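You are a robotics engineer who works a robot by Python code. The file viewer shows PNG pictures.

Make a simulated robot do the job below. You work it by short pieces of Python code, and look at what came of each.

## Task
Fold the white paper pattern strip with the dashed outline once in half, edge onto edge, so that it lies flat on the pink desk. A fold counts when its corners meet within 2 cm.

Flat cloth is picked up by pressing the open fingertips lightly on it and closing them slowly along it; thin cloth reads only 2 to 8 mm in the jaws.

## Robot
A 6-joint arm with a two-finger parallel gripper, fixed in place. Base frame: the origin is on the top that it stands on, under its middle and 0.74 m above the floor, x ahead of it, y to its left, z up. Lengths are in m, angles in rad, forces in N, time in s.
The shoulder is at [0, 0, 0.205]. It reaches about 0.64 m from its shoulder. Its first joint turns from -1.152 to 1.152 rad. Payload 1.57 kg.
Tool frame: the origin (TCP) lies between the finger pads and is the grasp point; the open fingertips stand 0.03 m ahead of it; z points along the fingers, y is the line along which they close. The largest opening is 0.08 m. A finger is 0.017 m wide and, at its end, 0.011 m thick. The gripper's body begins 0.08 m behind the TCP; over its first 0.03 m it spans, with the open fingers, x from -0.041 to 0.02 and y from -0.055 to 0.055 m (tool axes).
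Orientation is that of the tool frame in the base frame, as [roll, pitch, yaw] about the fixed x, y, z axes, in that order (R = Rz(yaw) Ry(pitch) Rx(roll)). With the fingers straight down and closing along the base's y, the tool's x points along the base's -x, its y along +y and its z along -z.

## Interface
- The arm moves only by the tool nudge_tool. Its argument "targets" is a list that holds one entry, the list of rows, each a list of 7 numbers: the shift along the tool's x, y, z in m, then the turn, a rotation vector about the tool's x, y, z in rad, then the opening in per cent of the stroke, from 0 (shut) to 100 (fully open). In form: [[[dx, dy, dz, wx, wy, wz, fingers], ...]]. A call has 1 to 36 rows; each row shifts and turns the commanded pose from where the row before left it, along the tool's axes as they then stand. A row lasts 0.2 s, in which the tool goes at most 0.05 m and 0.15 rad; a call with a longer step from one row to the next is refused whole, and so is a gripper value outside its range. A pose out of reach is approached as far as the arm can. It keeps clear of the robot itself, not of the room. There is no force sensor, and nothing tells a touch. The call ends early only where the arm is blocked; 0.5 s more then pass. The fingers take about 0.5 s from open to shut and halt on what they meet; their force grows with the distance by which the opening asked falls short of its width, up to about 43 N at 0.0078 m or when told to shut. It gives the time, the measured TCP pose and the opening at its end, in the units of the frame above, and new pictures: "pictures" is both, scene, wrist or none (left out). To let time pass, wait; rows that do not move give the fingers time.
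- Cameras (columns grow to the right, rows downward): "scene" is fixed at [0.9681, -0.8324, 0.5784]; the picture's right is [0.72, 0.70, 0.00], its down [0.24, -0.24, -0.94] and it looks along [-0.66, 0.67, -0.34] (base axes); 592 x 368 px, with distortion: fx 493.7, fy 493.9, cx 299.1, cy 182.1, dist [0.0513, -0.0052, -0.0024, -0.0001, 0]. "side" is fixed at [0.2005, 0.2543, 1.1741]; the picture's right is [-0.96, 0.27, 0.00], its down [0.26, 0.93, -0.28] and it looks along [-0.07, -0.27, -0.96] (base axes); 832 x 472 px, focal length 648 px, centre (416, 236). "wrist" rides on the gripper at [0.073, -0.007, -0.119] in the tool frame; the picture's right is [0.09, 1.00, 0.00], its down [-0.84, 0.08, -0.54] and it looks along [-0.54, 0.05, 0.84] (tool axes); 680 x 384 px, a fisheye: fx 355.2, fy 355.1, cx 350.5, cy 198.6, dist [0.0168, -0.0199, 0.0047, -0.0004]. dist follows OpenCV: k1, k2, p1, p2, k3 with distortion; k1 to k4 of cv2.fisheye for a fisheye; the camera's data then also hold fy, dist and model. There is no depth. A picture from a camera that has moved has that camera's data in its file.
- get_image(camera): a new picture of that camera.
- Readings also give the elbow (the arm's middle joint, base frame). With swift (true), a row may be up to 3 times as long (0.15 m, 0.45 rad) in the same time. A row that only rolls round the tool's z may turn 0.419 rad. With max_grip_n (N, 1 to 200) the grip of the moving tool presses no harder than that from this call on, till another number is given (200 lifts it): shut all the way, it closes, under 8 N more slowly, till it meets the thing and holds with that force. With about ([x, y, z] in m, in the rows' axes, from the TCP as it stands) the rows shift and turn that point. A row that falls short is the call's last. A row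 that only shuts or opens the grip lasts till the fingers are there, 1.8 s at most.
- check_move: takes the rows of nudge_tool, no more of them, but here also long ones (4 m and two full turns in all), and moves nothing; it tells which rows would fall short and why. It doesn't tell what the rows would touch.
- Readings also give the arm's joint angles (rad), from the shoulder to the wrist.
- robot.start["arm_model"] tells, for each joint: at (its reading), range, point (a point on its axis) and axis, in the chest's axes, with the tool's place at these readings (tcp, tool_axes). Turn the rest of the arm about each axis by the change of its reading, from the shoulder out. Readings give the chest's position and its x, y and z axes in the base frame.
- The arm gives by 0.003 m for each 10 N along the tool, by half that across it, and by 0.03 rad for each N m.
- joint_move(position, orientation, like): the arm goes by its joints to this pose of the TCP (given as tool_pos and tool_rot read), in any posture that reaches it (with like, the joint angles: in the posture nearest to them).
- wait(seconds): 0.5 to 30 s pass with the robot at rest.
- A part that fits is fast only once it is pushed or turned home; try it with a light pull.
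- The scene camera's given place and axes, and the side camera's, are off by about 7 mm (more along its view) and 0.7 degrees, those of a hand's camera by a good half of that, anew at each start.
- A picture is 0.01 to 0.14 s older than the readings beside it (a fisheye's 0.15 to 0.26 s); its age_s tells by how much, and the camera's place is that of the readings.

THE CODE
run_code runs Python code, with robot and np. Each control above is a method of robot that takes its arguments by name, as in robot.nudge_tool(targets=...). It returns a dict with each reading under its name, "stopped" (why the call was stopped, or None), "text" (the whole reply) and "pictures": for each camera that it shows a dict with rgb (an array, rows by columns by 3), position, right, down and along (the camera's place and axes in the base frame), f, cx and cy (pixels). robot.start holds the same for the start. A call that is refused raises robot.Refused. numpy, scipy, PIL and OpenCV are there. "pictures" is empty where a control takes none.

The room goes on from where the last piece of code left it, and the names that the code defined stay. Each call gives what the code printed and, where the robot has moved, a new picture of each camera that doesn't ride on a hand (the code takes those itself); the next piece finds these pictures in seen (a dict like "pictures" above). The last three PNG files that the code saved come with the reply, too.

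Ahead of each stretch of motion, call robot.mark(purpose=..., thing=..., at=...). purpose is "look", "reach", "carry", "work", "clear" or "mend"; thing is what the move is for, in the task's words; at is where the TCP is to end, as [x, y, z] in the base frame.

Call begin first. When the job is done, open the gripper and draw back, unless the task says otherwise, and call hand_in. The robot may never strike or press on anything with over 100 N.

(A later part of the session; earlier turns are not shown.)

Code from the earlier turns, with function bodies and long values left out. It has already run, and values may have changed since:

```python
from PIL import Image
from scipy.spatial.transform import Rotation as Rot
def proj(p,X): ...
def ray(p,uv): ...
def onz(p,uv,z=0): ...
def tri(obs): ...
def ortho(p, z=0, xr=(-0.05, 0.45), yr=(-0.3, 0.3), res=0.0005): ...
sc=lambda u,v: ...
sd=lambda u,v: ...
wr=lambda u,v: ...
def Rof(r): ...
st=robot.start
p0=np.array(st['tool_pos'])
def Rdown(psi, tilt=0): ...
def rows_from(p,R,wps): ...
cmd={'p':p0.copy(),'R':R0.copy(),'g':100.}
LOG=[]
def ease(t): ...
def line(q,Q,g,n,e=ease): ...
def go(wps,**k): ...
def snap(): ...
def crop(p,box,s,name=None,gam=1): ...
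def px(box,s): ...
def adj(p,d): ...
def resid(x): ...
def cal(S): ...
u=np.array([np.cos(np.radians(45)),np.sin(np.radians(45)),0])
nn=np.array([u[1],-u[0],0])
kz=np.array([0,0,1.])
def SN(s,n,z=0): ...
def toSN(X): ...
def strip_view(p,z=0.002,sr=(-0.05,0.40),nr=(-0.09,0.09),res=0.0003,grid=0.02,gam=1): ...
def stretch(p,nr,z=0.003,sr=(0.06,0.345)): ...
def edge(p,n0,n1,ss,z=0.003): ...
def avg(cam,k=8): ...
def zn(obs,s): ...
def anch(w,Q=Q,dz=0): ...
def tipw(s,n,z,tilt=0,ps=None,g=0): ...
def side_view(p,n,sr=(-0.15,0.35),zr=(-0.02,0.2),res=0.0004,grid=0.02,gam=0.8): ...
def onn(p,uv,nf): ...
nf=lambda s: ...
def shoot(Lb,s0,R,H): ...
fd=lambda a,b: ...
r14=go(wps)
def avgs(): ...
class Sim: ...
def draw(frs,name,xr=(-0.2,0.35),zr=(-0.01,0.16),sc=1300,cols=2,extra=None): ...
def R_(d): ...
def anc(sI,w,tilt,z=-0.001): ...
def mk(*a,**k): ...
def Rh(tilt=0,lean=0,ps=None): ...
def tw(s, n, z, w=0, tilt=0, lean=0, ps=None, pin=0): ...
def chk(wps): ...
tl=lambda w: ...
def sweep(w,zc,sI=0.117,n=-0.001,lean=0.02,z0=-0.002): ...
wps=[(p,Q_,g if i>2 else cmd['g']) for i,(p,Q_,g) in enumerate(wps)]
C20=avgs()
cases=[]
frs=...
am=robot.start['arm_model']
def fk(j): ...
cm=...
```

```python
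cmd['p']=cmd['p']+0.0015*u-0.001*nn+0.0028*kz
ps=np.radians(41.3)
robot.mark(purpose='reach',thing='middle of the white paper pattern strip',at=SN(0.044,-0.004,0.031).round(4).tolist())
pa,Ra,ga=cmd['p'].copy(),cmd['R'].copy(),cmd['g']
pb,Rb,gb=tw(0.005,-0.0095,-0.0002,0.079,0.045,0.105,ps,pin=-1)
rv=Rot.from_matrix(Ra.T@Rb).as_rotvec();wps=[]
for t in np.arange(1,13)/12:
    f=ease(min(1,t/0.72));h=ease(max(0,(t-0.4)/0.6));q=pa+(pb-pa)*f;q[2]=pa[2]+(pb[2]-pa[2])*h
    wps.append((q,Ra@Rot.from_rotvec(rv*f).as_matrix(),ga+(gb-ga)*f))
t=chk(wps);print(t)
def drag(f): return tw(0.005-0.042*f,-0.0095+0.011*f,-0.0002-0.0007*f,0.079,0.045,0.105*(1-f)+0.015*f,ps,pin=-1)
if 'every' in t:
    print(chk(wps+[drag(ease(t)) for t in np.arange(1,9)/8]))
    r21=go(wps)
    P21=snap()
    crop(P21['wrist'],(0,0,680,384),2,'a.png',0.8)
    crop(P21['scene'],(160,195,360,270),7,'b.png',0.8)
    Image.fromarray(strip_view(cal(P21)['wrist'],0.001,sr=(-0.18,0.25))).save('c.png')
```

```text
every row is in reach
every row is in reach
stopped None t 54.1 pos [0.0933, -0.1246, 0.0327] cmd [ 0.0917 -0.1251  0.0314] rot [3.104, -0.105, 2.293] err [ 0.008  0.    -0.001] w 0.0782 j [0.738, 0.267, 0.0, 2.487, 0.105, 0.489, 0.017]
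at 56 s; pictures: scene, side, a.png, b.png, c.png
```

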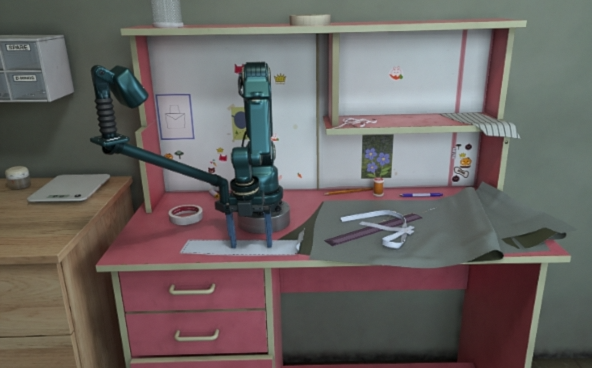

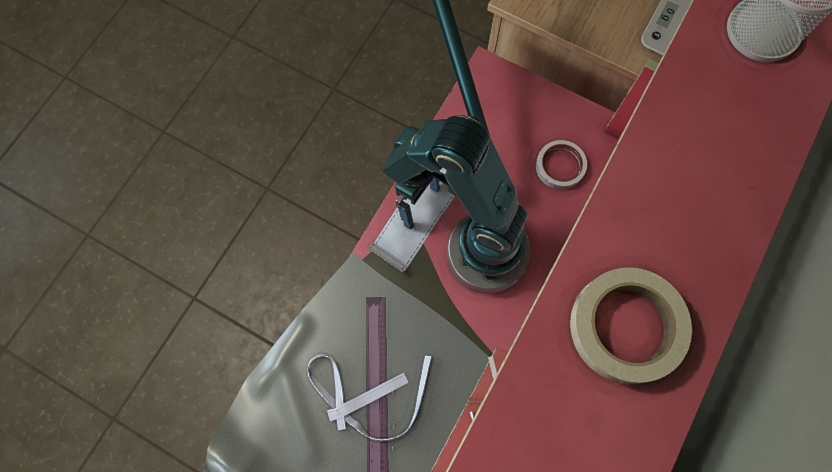

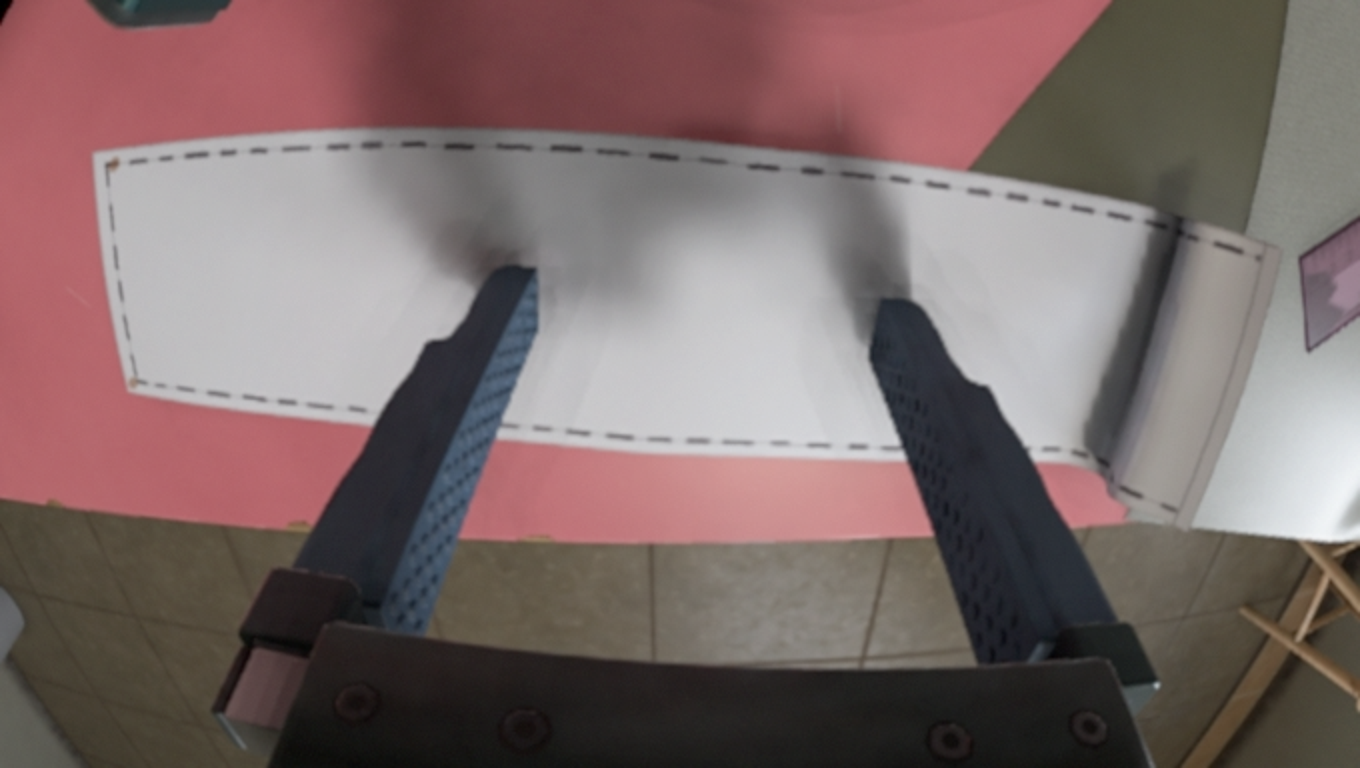

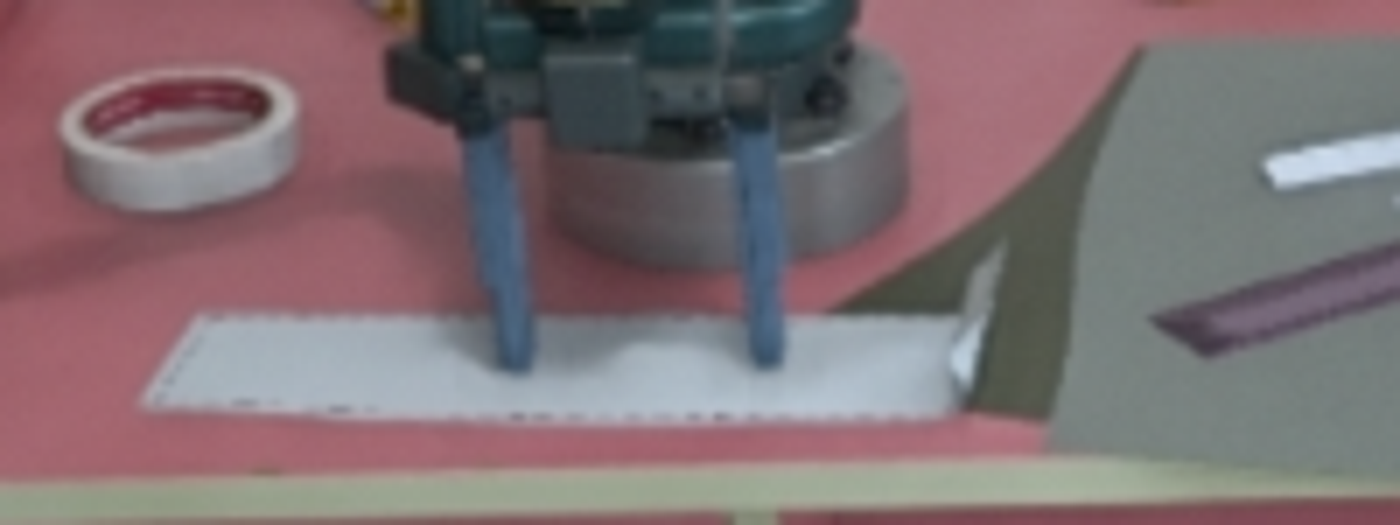

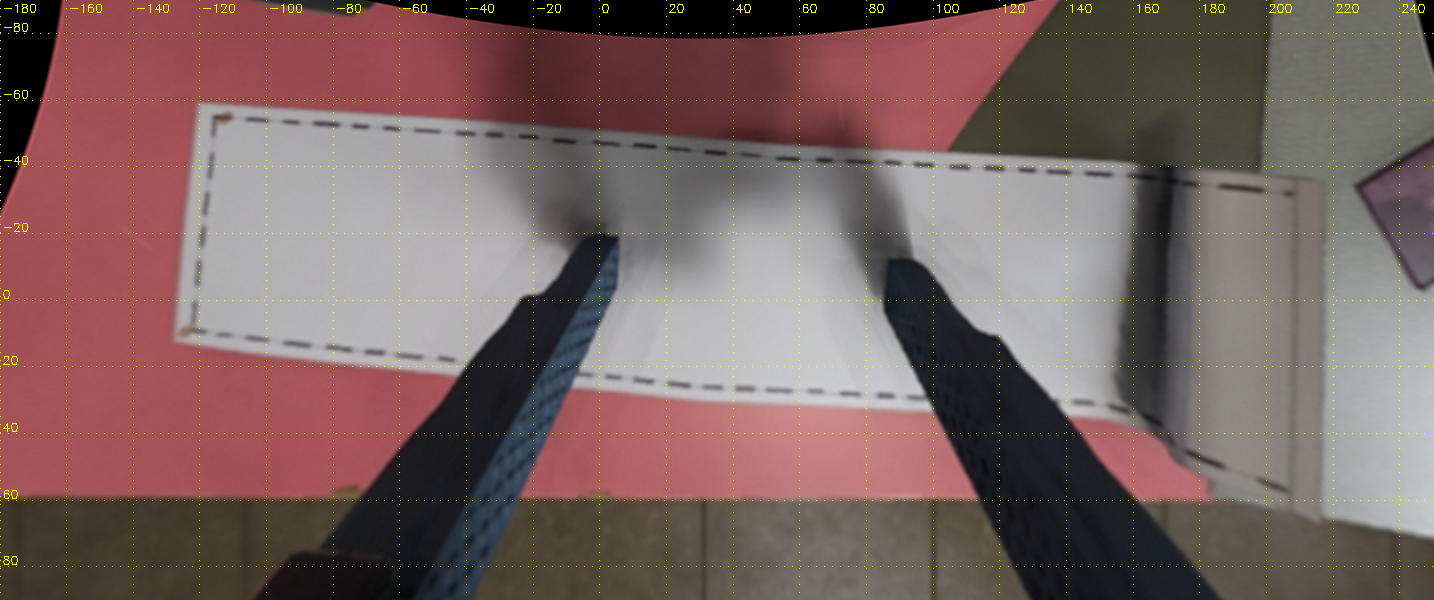

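```python
C21=avgs()
Image.fromarray(np.vstack([side_view(C21['scene'],n,sr=(0.08,0.22),zr=(-0.02,0.08),res=0.00015,grid=0.01) for n in (0.037,-0.04)])).save('a.png')
crop(C21['wrist'],(510,80,680,290),5,'b.png',0.9)
im=Image.new('RGB',(1500,800));im.paste(crop(C21['scene'],(278,226,312,258),24),(0,0));im.paste(crop(C21['side'],(365,230,420,280),12),(830,0));im.save('c.png')
```

```text
at 67 s; pictures: a.png, b.png, c.png
```

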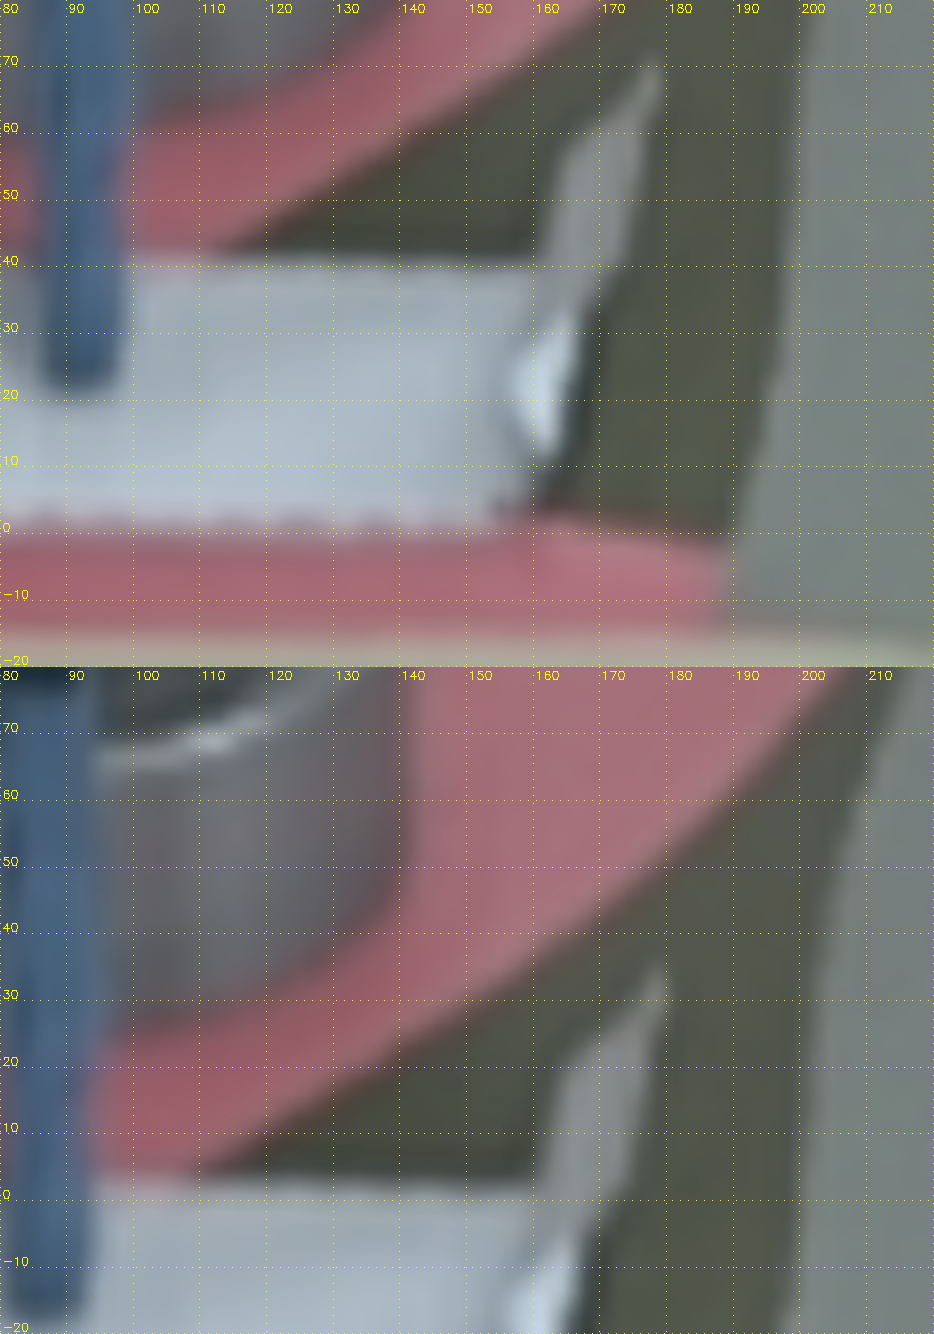

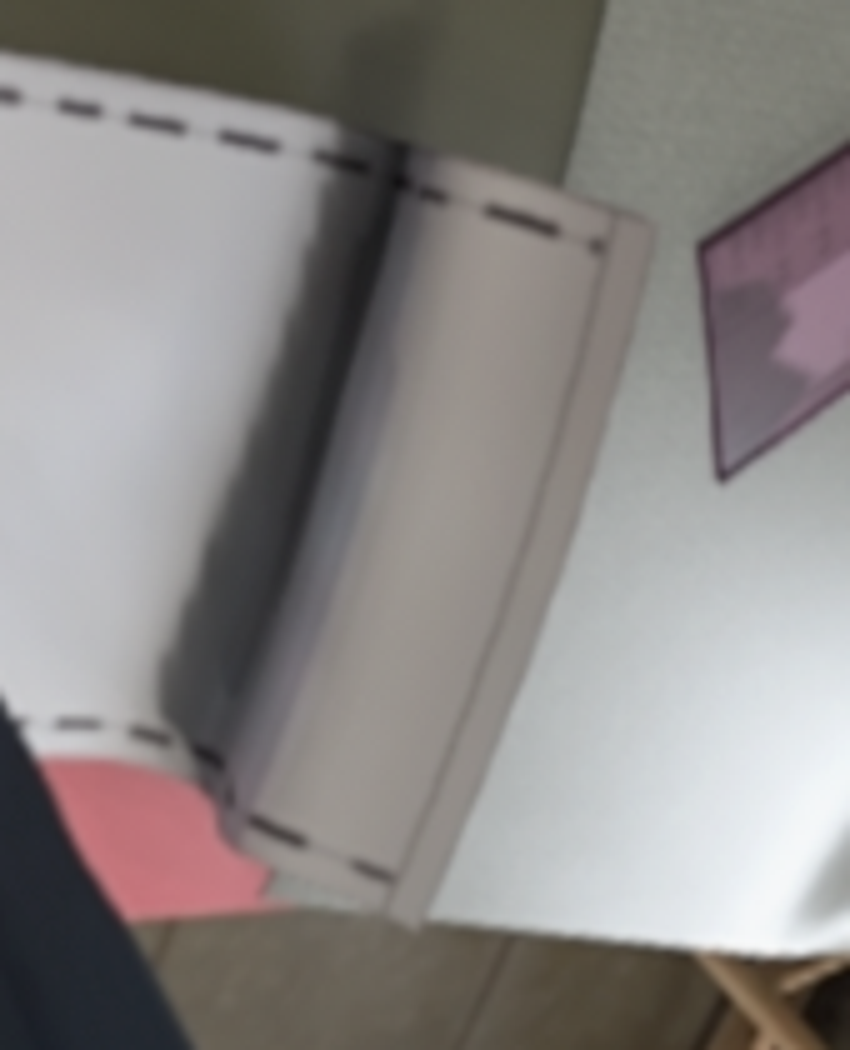

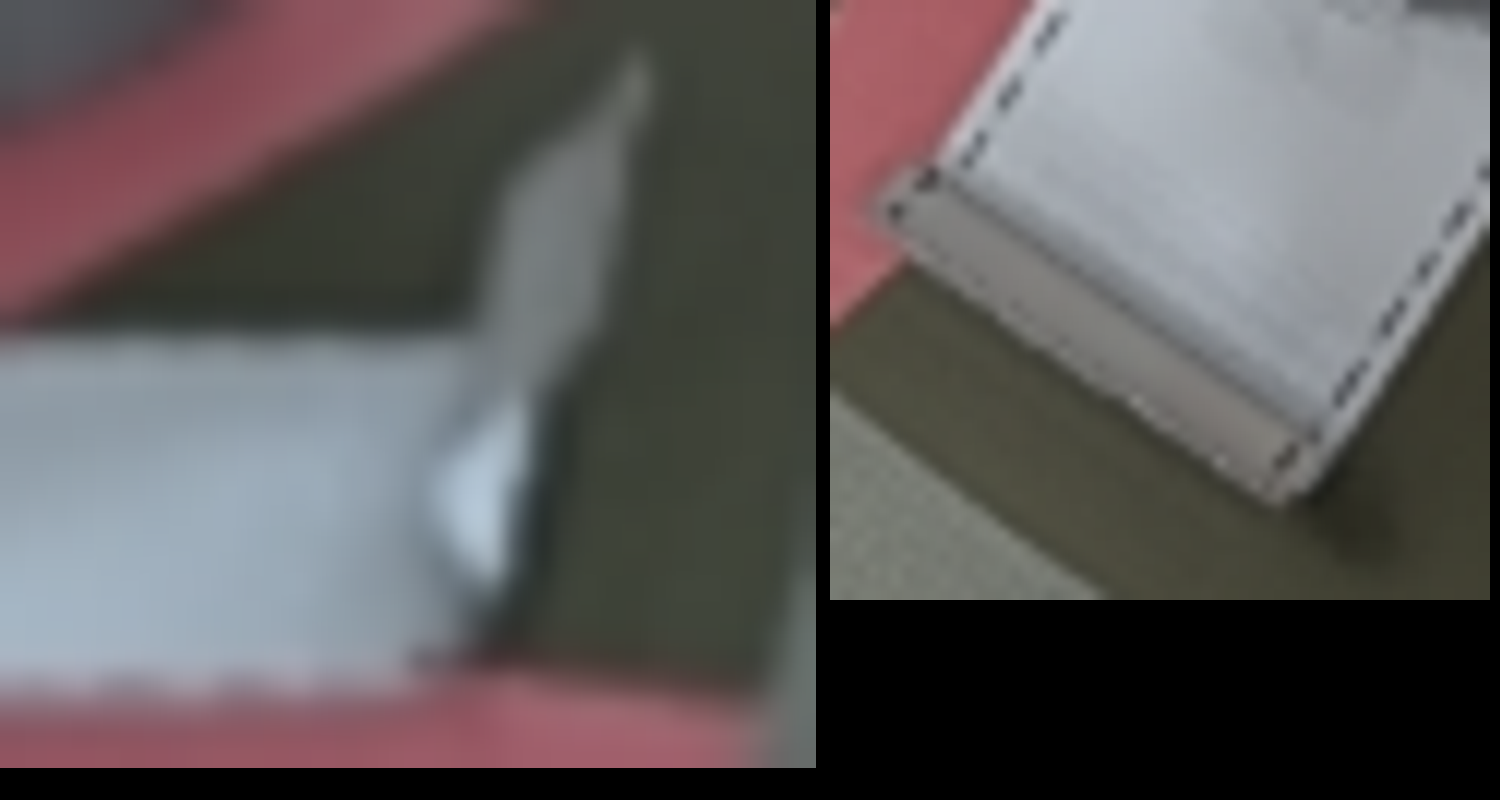

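```python
Lb=0.08;frs=[]
for w0 in (0.079,0.060):
  for off in (-0.006,-0.002,0.002,0.006):
    S=mk(-0.167,R_({10:5,12:-5,19:38,20:75,21:-70}),Lb,1.02,hand=(off,0.01,0,w0))
    S.move((off,-0.0005,0,w0),0.2,False)
    S.move((off,-0.0005,0,w0*0.7),0.4);a1=np.degrees(S.d.qpos[3+7:3+16]).round().astype(int)
    S.move((off,-0.0005,0,w0*0.3),0.5);a2=np.degrees(S.d.qpos[3+7:3+16]).round().astype(int)
    S.move((off,0.03,0,-0.002),0.5)
    print(w0,off,a1,a2,S.rest()[7:16]);frs+=S.fr
draw(frs,'a.png',xr=(-0.07,0.07),zr=(-0.01,0.08),sc=1750,cols=6)
```

```text
0.079 -0.006 [  0  19  26 -26 -55 -13  49   1  -1] [  -1    1   62    7 -135    2   64    1    0] [   0    0    5    5 -117   -5    7    0    0]
0.079 -0.002 [ -2   2  34  -5 -50 -22  43   2  -1] [   0    0   57    8 -126    0   61    0    0] [   0    0    0    5 -117   -5    5    0    0]
0.079 0.002 [ -1   1  34  -4 -50 -23  44   2  -1] [   0    0   55   11 -126   -5   63    1    0] [   0    0    0    5 -118   -5    6    0    0]
0.079 0.006 [ -1   1  37   9 -41 -50   2  44   1] [   0    0   55   18  -61 -109   15   81    2] [  0   0   2   5 -34 -51   0  24   0]
0.06 -0.006 [ 0  0  0  2 -3  2  0  0  0] [0 0 0 0 0 0 0 0 0] [ 0  0  0  5  0 -5  0  0  0]
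0.06 -0.002 [  0   0   0  20 -40  20   2  -1  -1] [  0   0   0  48 -96  48   0   0   0] [   0    0    0    5 -118   -5    0    0    0]
0.06 0.002 [  0  -1   1  33 -37 -25  29   0   0] [ 0 -1 -2  2  0  0  0  0  0] [ 0  0  0  5  0 -5  0  0  0]
0.06 0.006 [  0  -1   1  38 -36 -43  41   1  -1] [  0  -1   1  79 -79 -83  83   2  -1] [  0   0   0  24 -32 -32  27   0   0]
at 67 s; pictures: a.png
```

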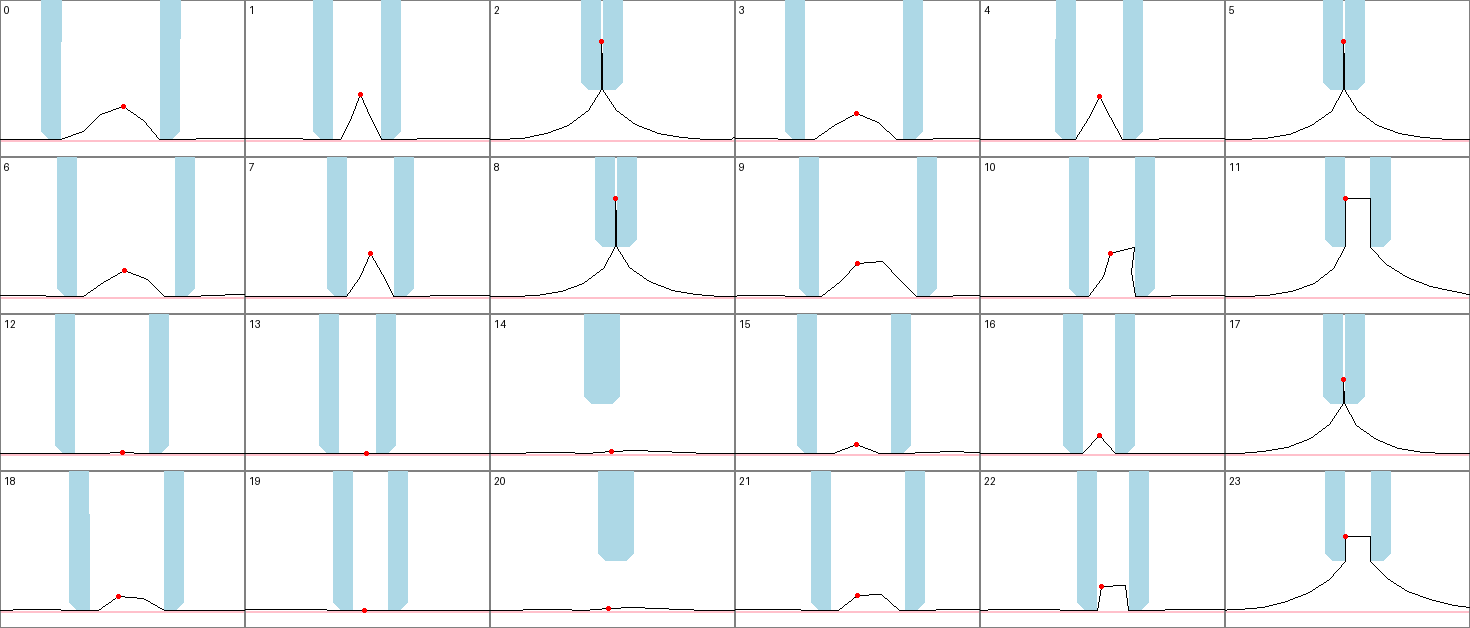

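```python
robot.mark(purpose='carry',thing='slide the middle of the white paper pattern strip onto the bare desk',at=SN(0.002,0.004,0.031).round(4).tolist())
r22=go([drag(ease(t)) for t in np.arange(1,9)/8])
P22=snap()
print(toSN(r22['tool_pos']),toSN(fk(r22['joint angles'])[0]))
crop(P22['scene'],(140,195,340,270),7,'b.png',0.8)
Image.fromarray(np.vstack([strip_view(cal(S)['wrist'],0.001,sr=(-0.2,0.22),nr=(-0.07,0.07)) for S in (P21,P22)])).save('c.png')
```

```text
stopped None t 70.2 pos [0.0687, -0.1603, 0.0333] cmd [ 0.0679 -0.1604  0.0308] rot [3.103, -0.013, 2.293] err [ 0.006 -0.002 -0.001] w 0.0787 j [0.979, 0.269, 0.0, 2.478, 0.093, 0.414, -0.215]
[0.00164082 0.00494984 0.0333    ] [0.00181123 0.00511033 0.03279483]
at 72 s; pictures: scene, side, b.png, c.png
```

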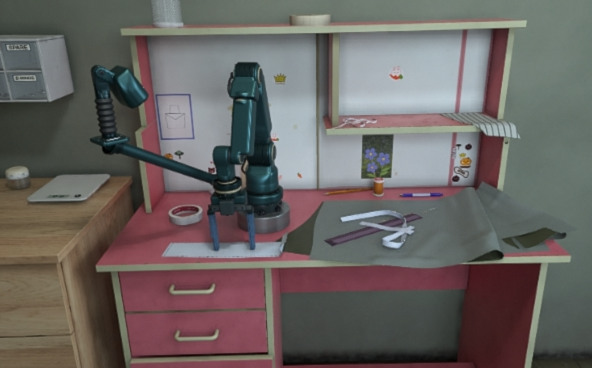

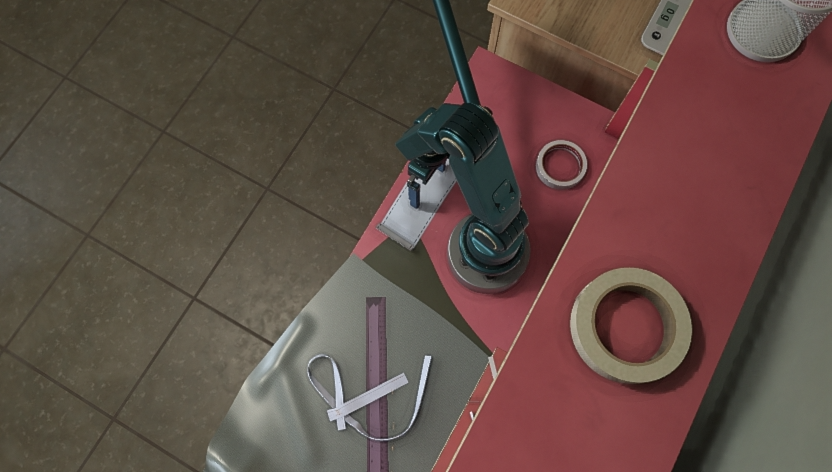

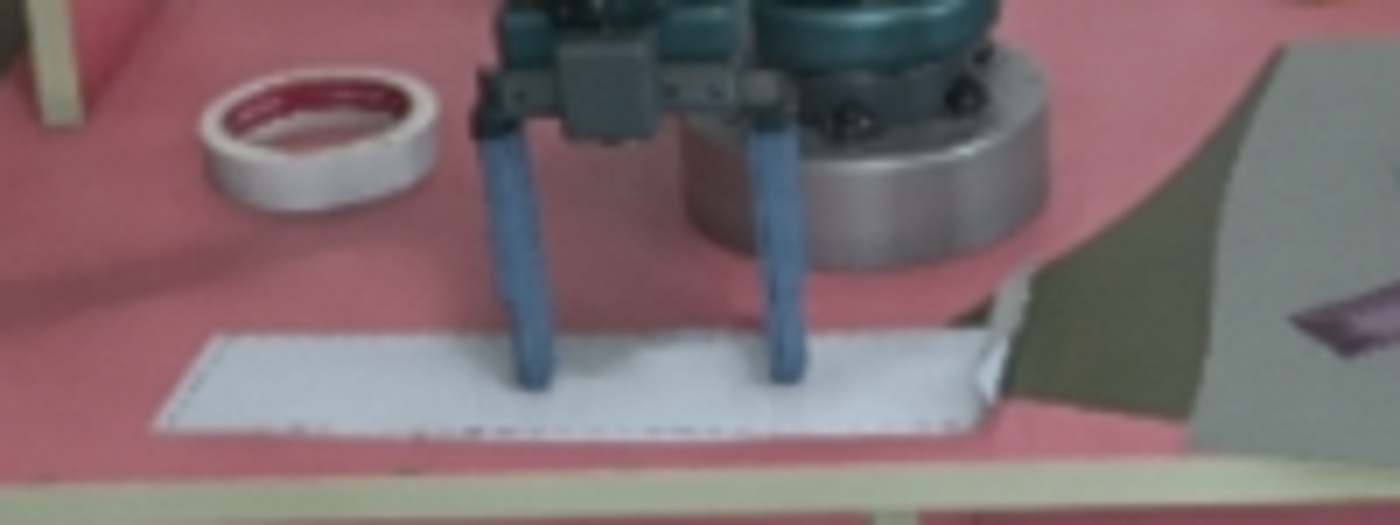

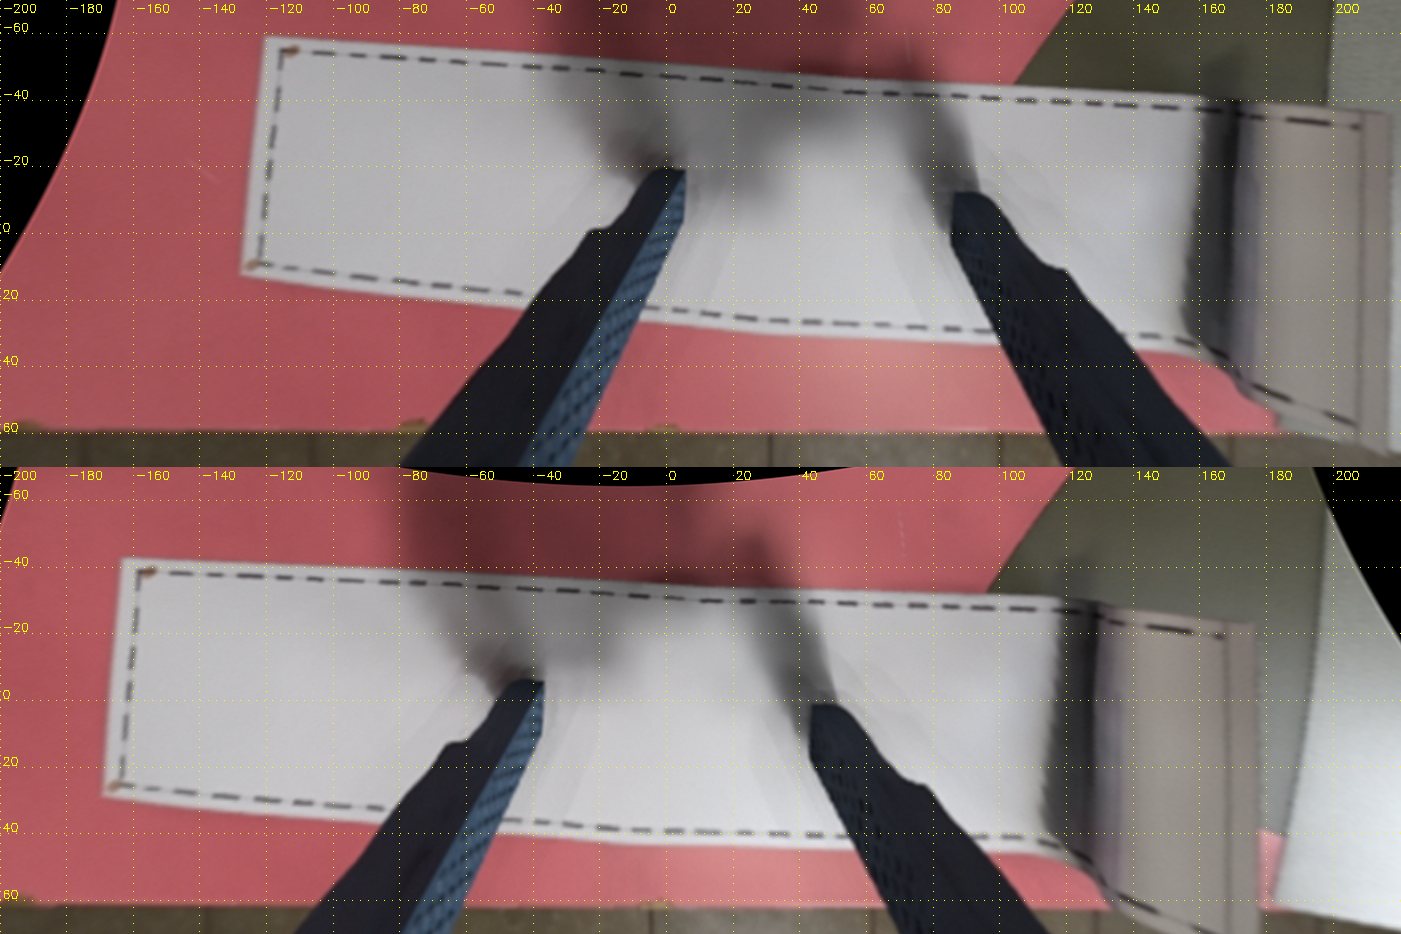

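```python
robot.mark(purpose='work',thing='fold the white paper pattern strip at its middle',at=SN(-0.0005,0.004,0.031).round(4).tolist())
ps=np.radians(41.8)
wps=[tw(-0.037,0.0015,-0.001,w,t,0.0,ps,pin=-1) for w,t in [(0.076,0.045),(0.0735,0.04),(0.073,0.025),(0.073,0.008),(0.073,0.0),(0.073,0.0)]]
pc=wps[-1][0];Qc=wps[-1][1]
wps+=[(pc,Qc,w/0.08*100) for w in np.linspace(0.073,0.056,7)[1:]]
r23=go(wps)
P23=snap()
crop(P23['wrist'],(150,20,550,260),4,'a.png',0.9)
crop(P23['scene'],(140,195,340,270),7,'b.png',0.8)
Image.fromarray(np.vstack([strip_view(cal(S)['wrist'],0.001,sr=(-0.2,0.22),nr=(-0.07,0.07)) for S in (P22,P23)])).save('c.png')
```

```text
stopped None t 81.5 pos [0.0663, -0.1605, 0.0311] cmd [ 0.0661 -0.1609  0.029 ] rot [-3.141, -0.001, 2.301] err [ 0.001  0.001 -0.001] w 0.0539 j [0.944, 0.258, 0.0, 2.531, 0.0, 0.353, -0.105]
at 83 s; pictures: scene, side, a.png, b.png, c.png
```

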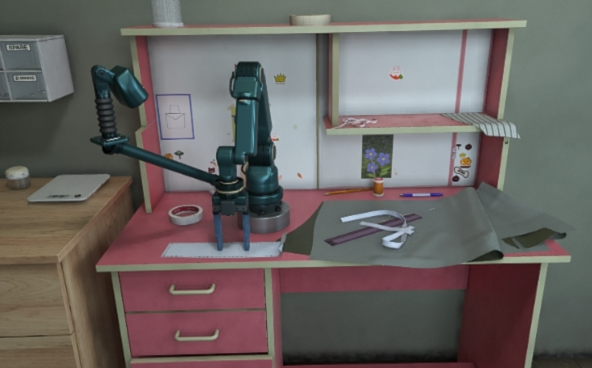

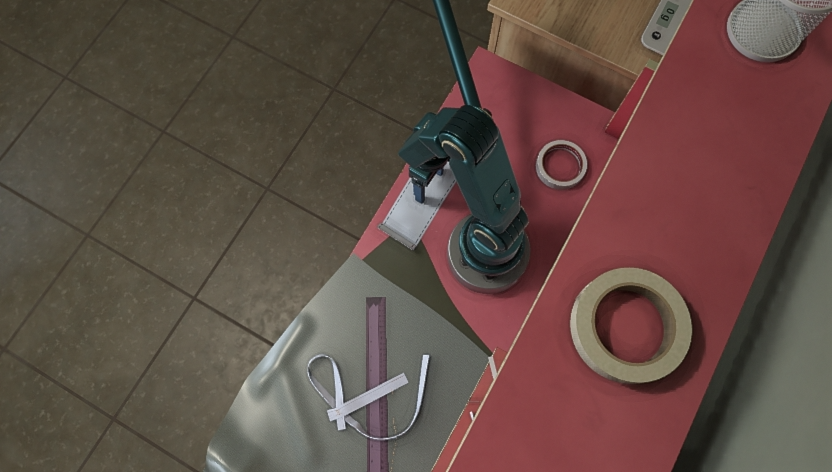

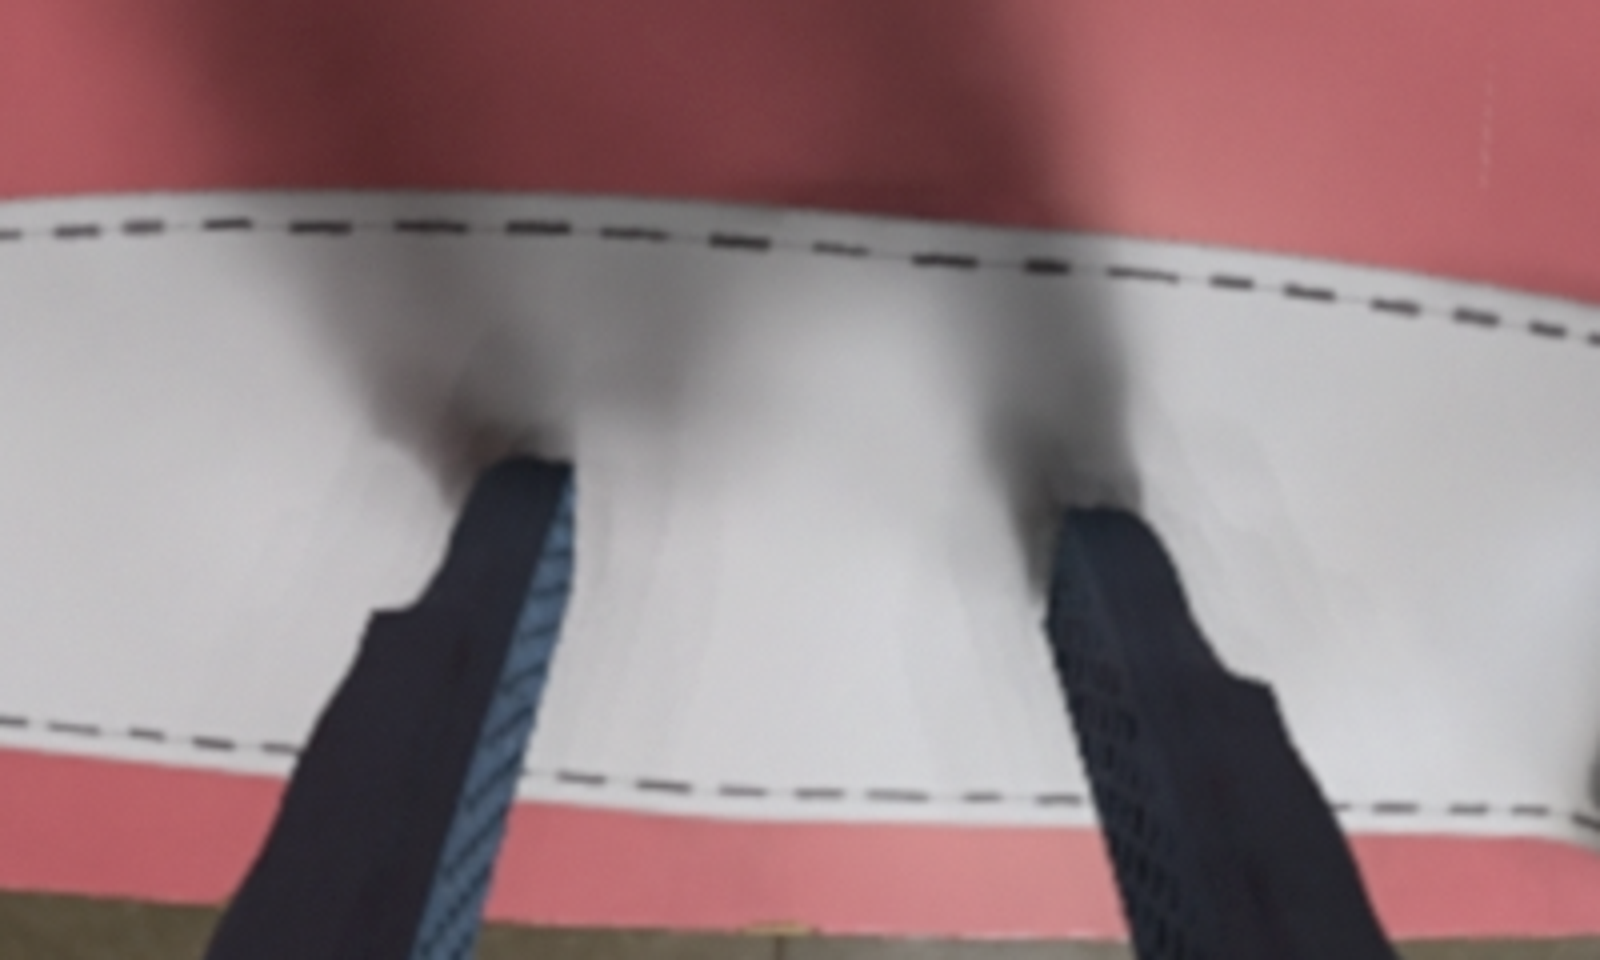

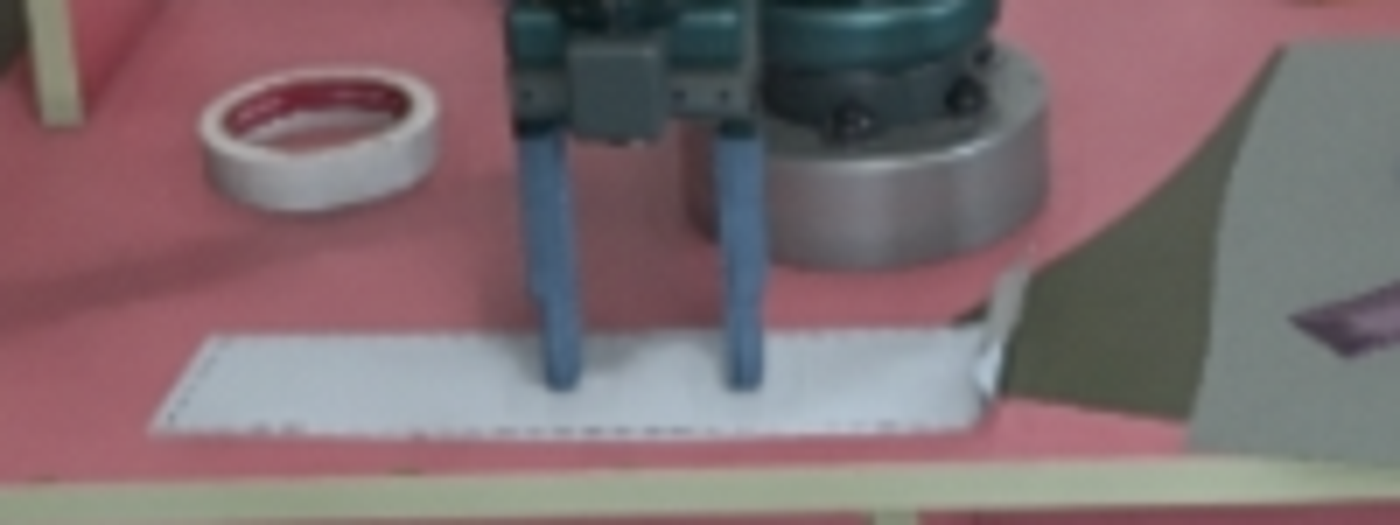

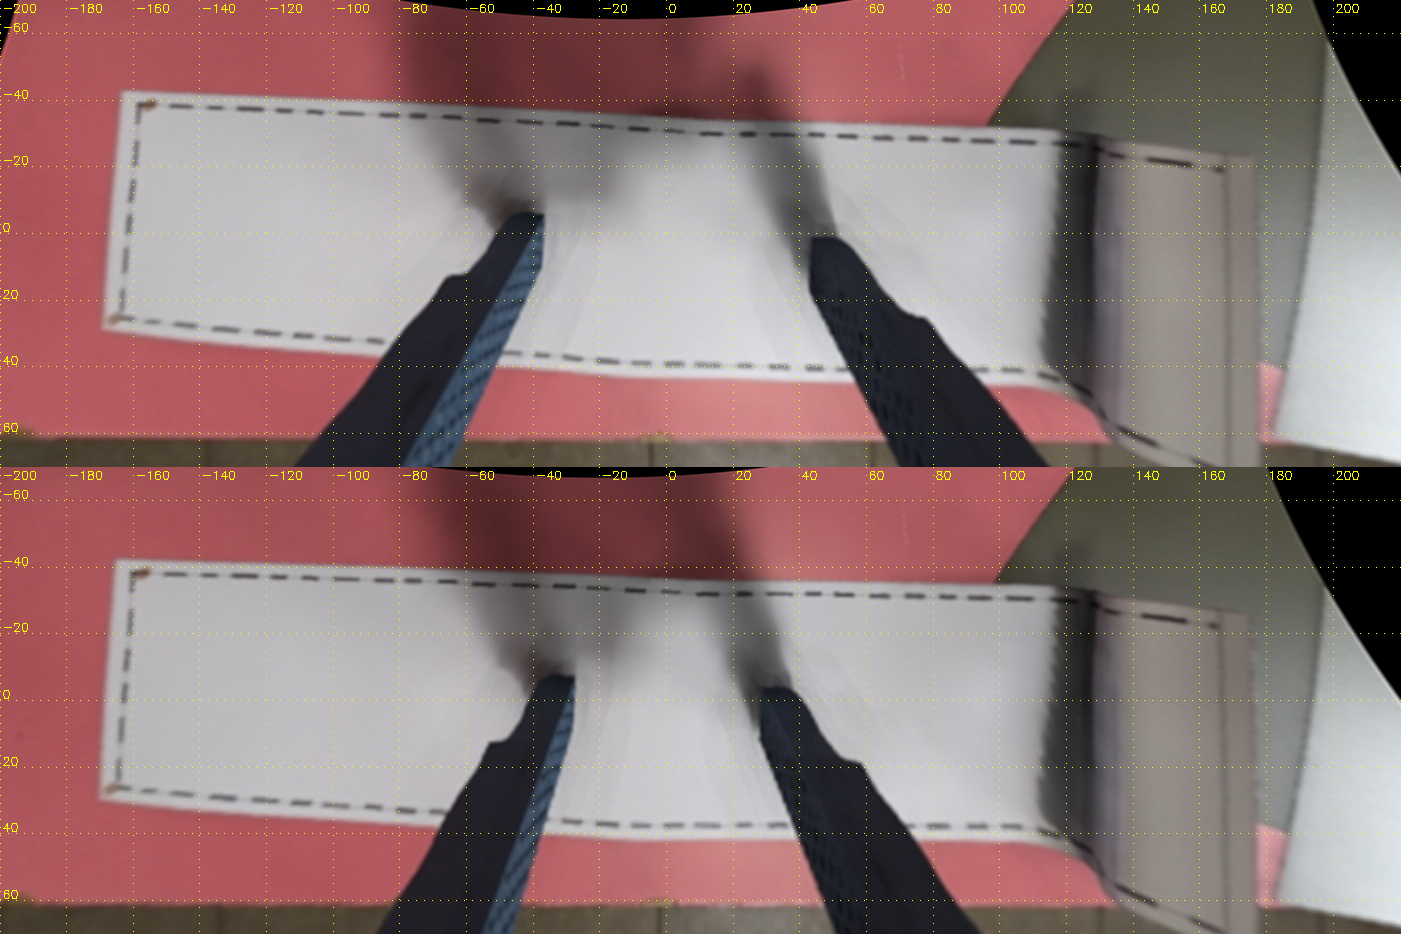

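```python
robot.mark(purpose='mend',thing='pinch the middle of the white paper pattern strip anew',at=SN(-0.002,0.003,0.031).round(4).tolist())
ps=np.radians(42.6)
wps=[tw(s,0.003,z,w,0,0.0,ps) for s,z,w in [(-0.0005,0.003,0.056),(-0.001,0.004,0.066),(-0.002,0.004,0.076),(-0.002,0.003,0.08),(-0.002,0.0,0.08),(-0.002,-0.003,0.08),(-0.002,-0.0045,0.08)]]
wps+=[tw(-0.002,0.003,-0.0045,w,0,0,ps) for w in np.linspace(0.08,0.062,7)[1:]]
r24=go(wps)
P24=snap()
crop(P24['wrist'],(150,20,550,260),4,'a.png',0.9)
crop(P24['scene'],(140,195,340,270),7,'b.png',0.8)
Image.fromarray(np.vstack([strip_view(cal(S)['wrist'],0.001,sr=(-0.2,0.22),nr=(-0.07,0.07)) for S in (P23,P24)])).save('c.png')
```

```text
stopped stopped in row 8: the arm was blocked; the commanded pose is now the measured one t 86.2 pos [0.0645, -0.1587, 0.0314] cmd [ 0.0647 -0.1615  0.0255] rot [3.14, -0.002, 2.315] err [-0.002  0.002 -0.001] w 0.0772 j [0.949, 0.255, 0.0, 2.534, 0.0, 0.354, -0.122]
at 86 s; pictures: scene, side, a.png, b.png, c.png
```

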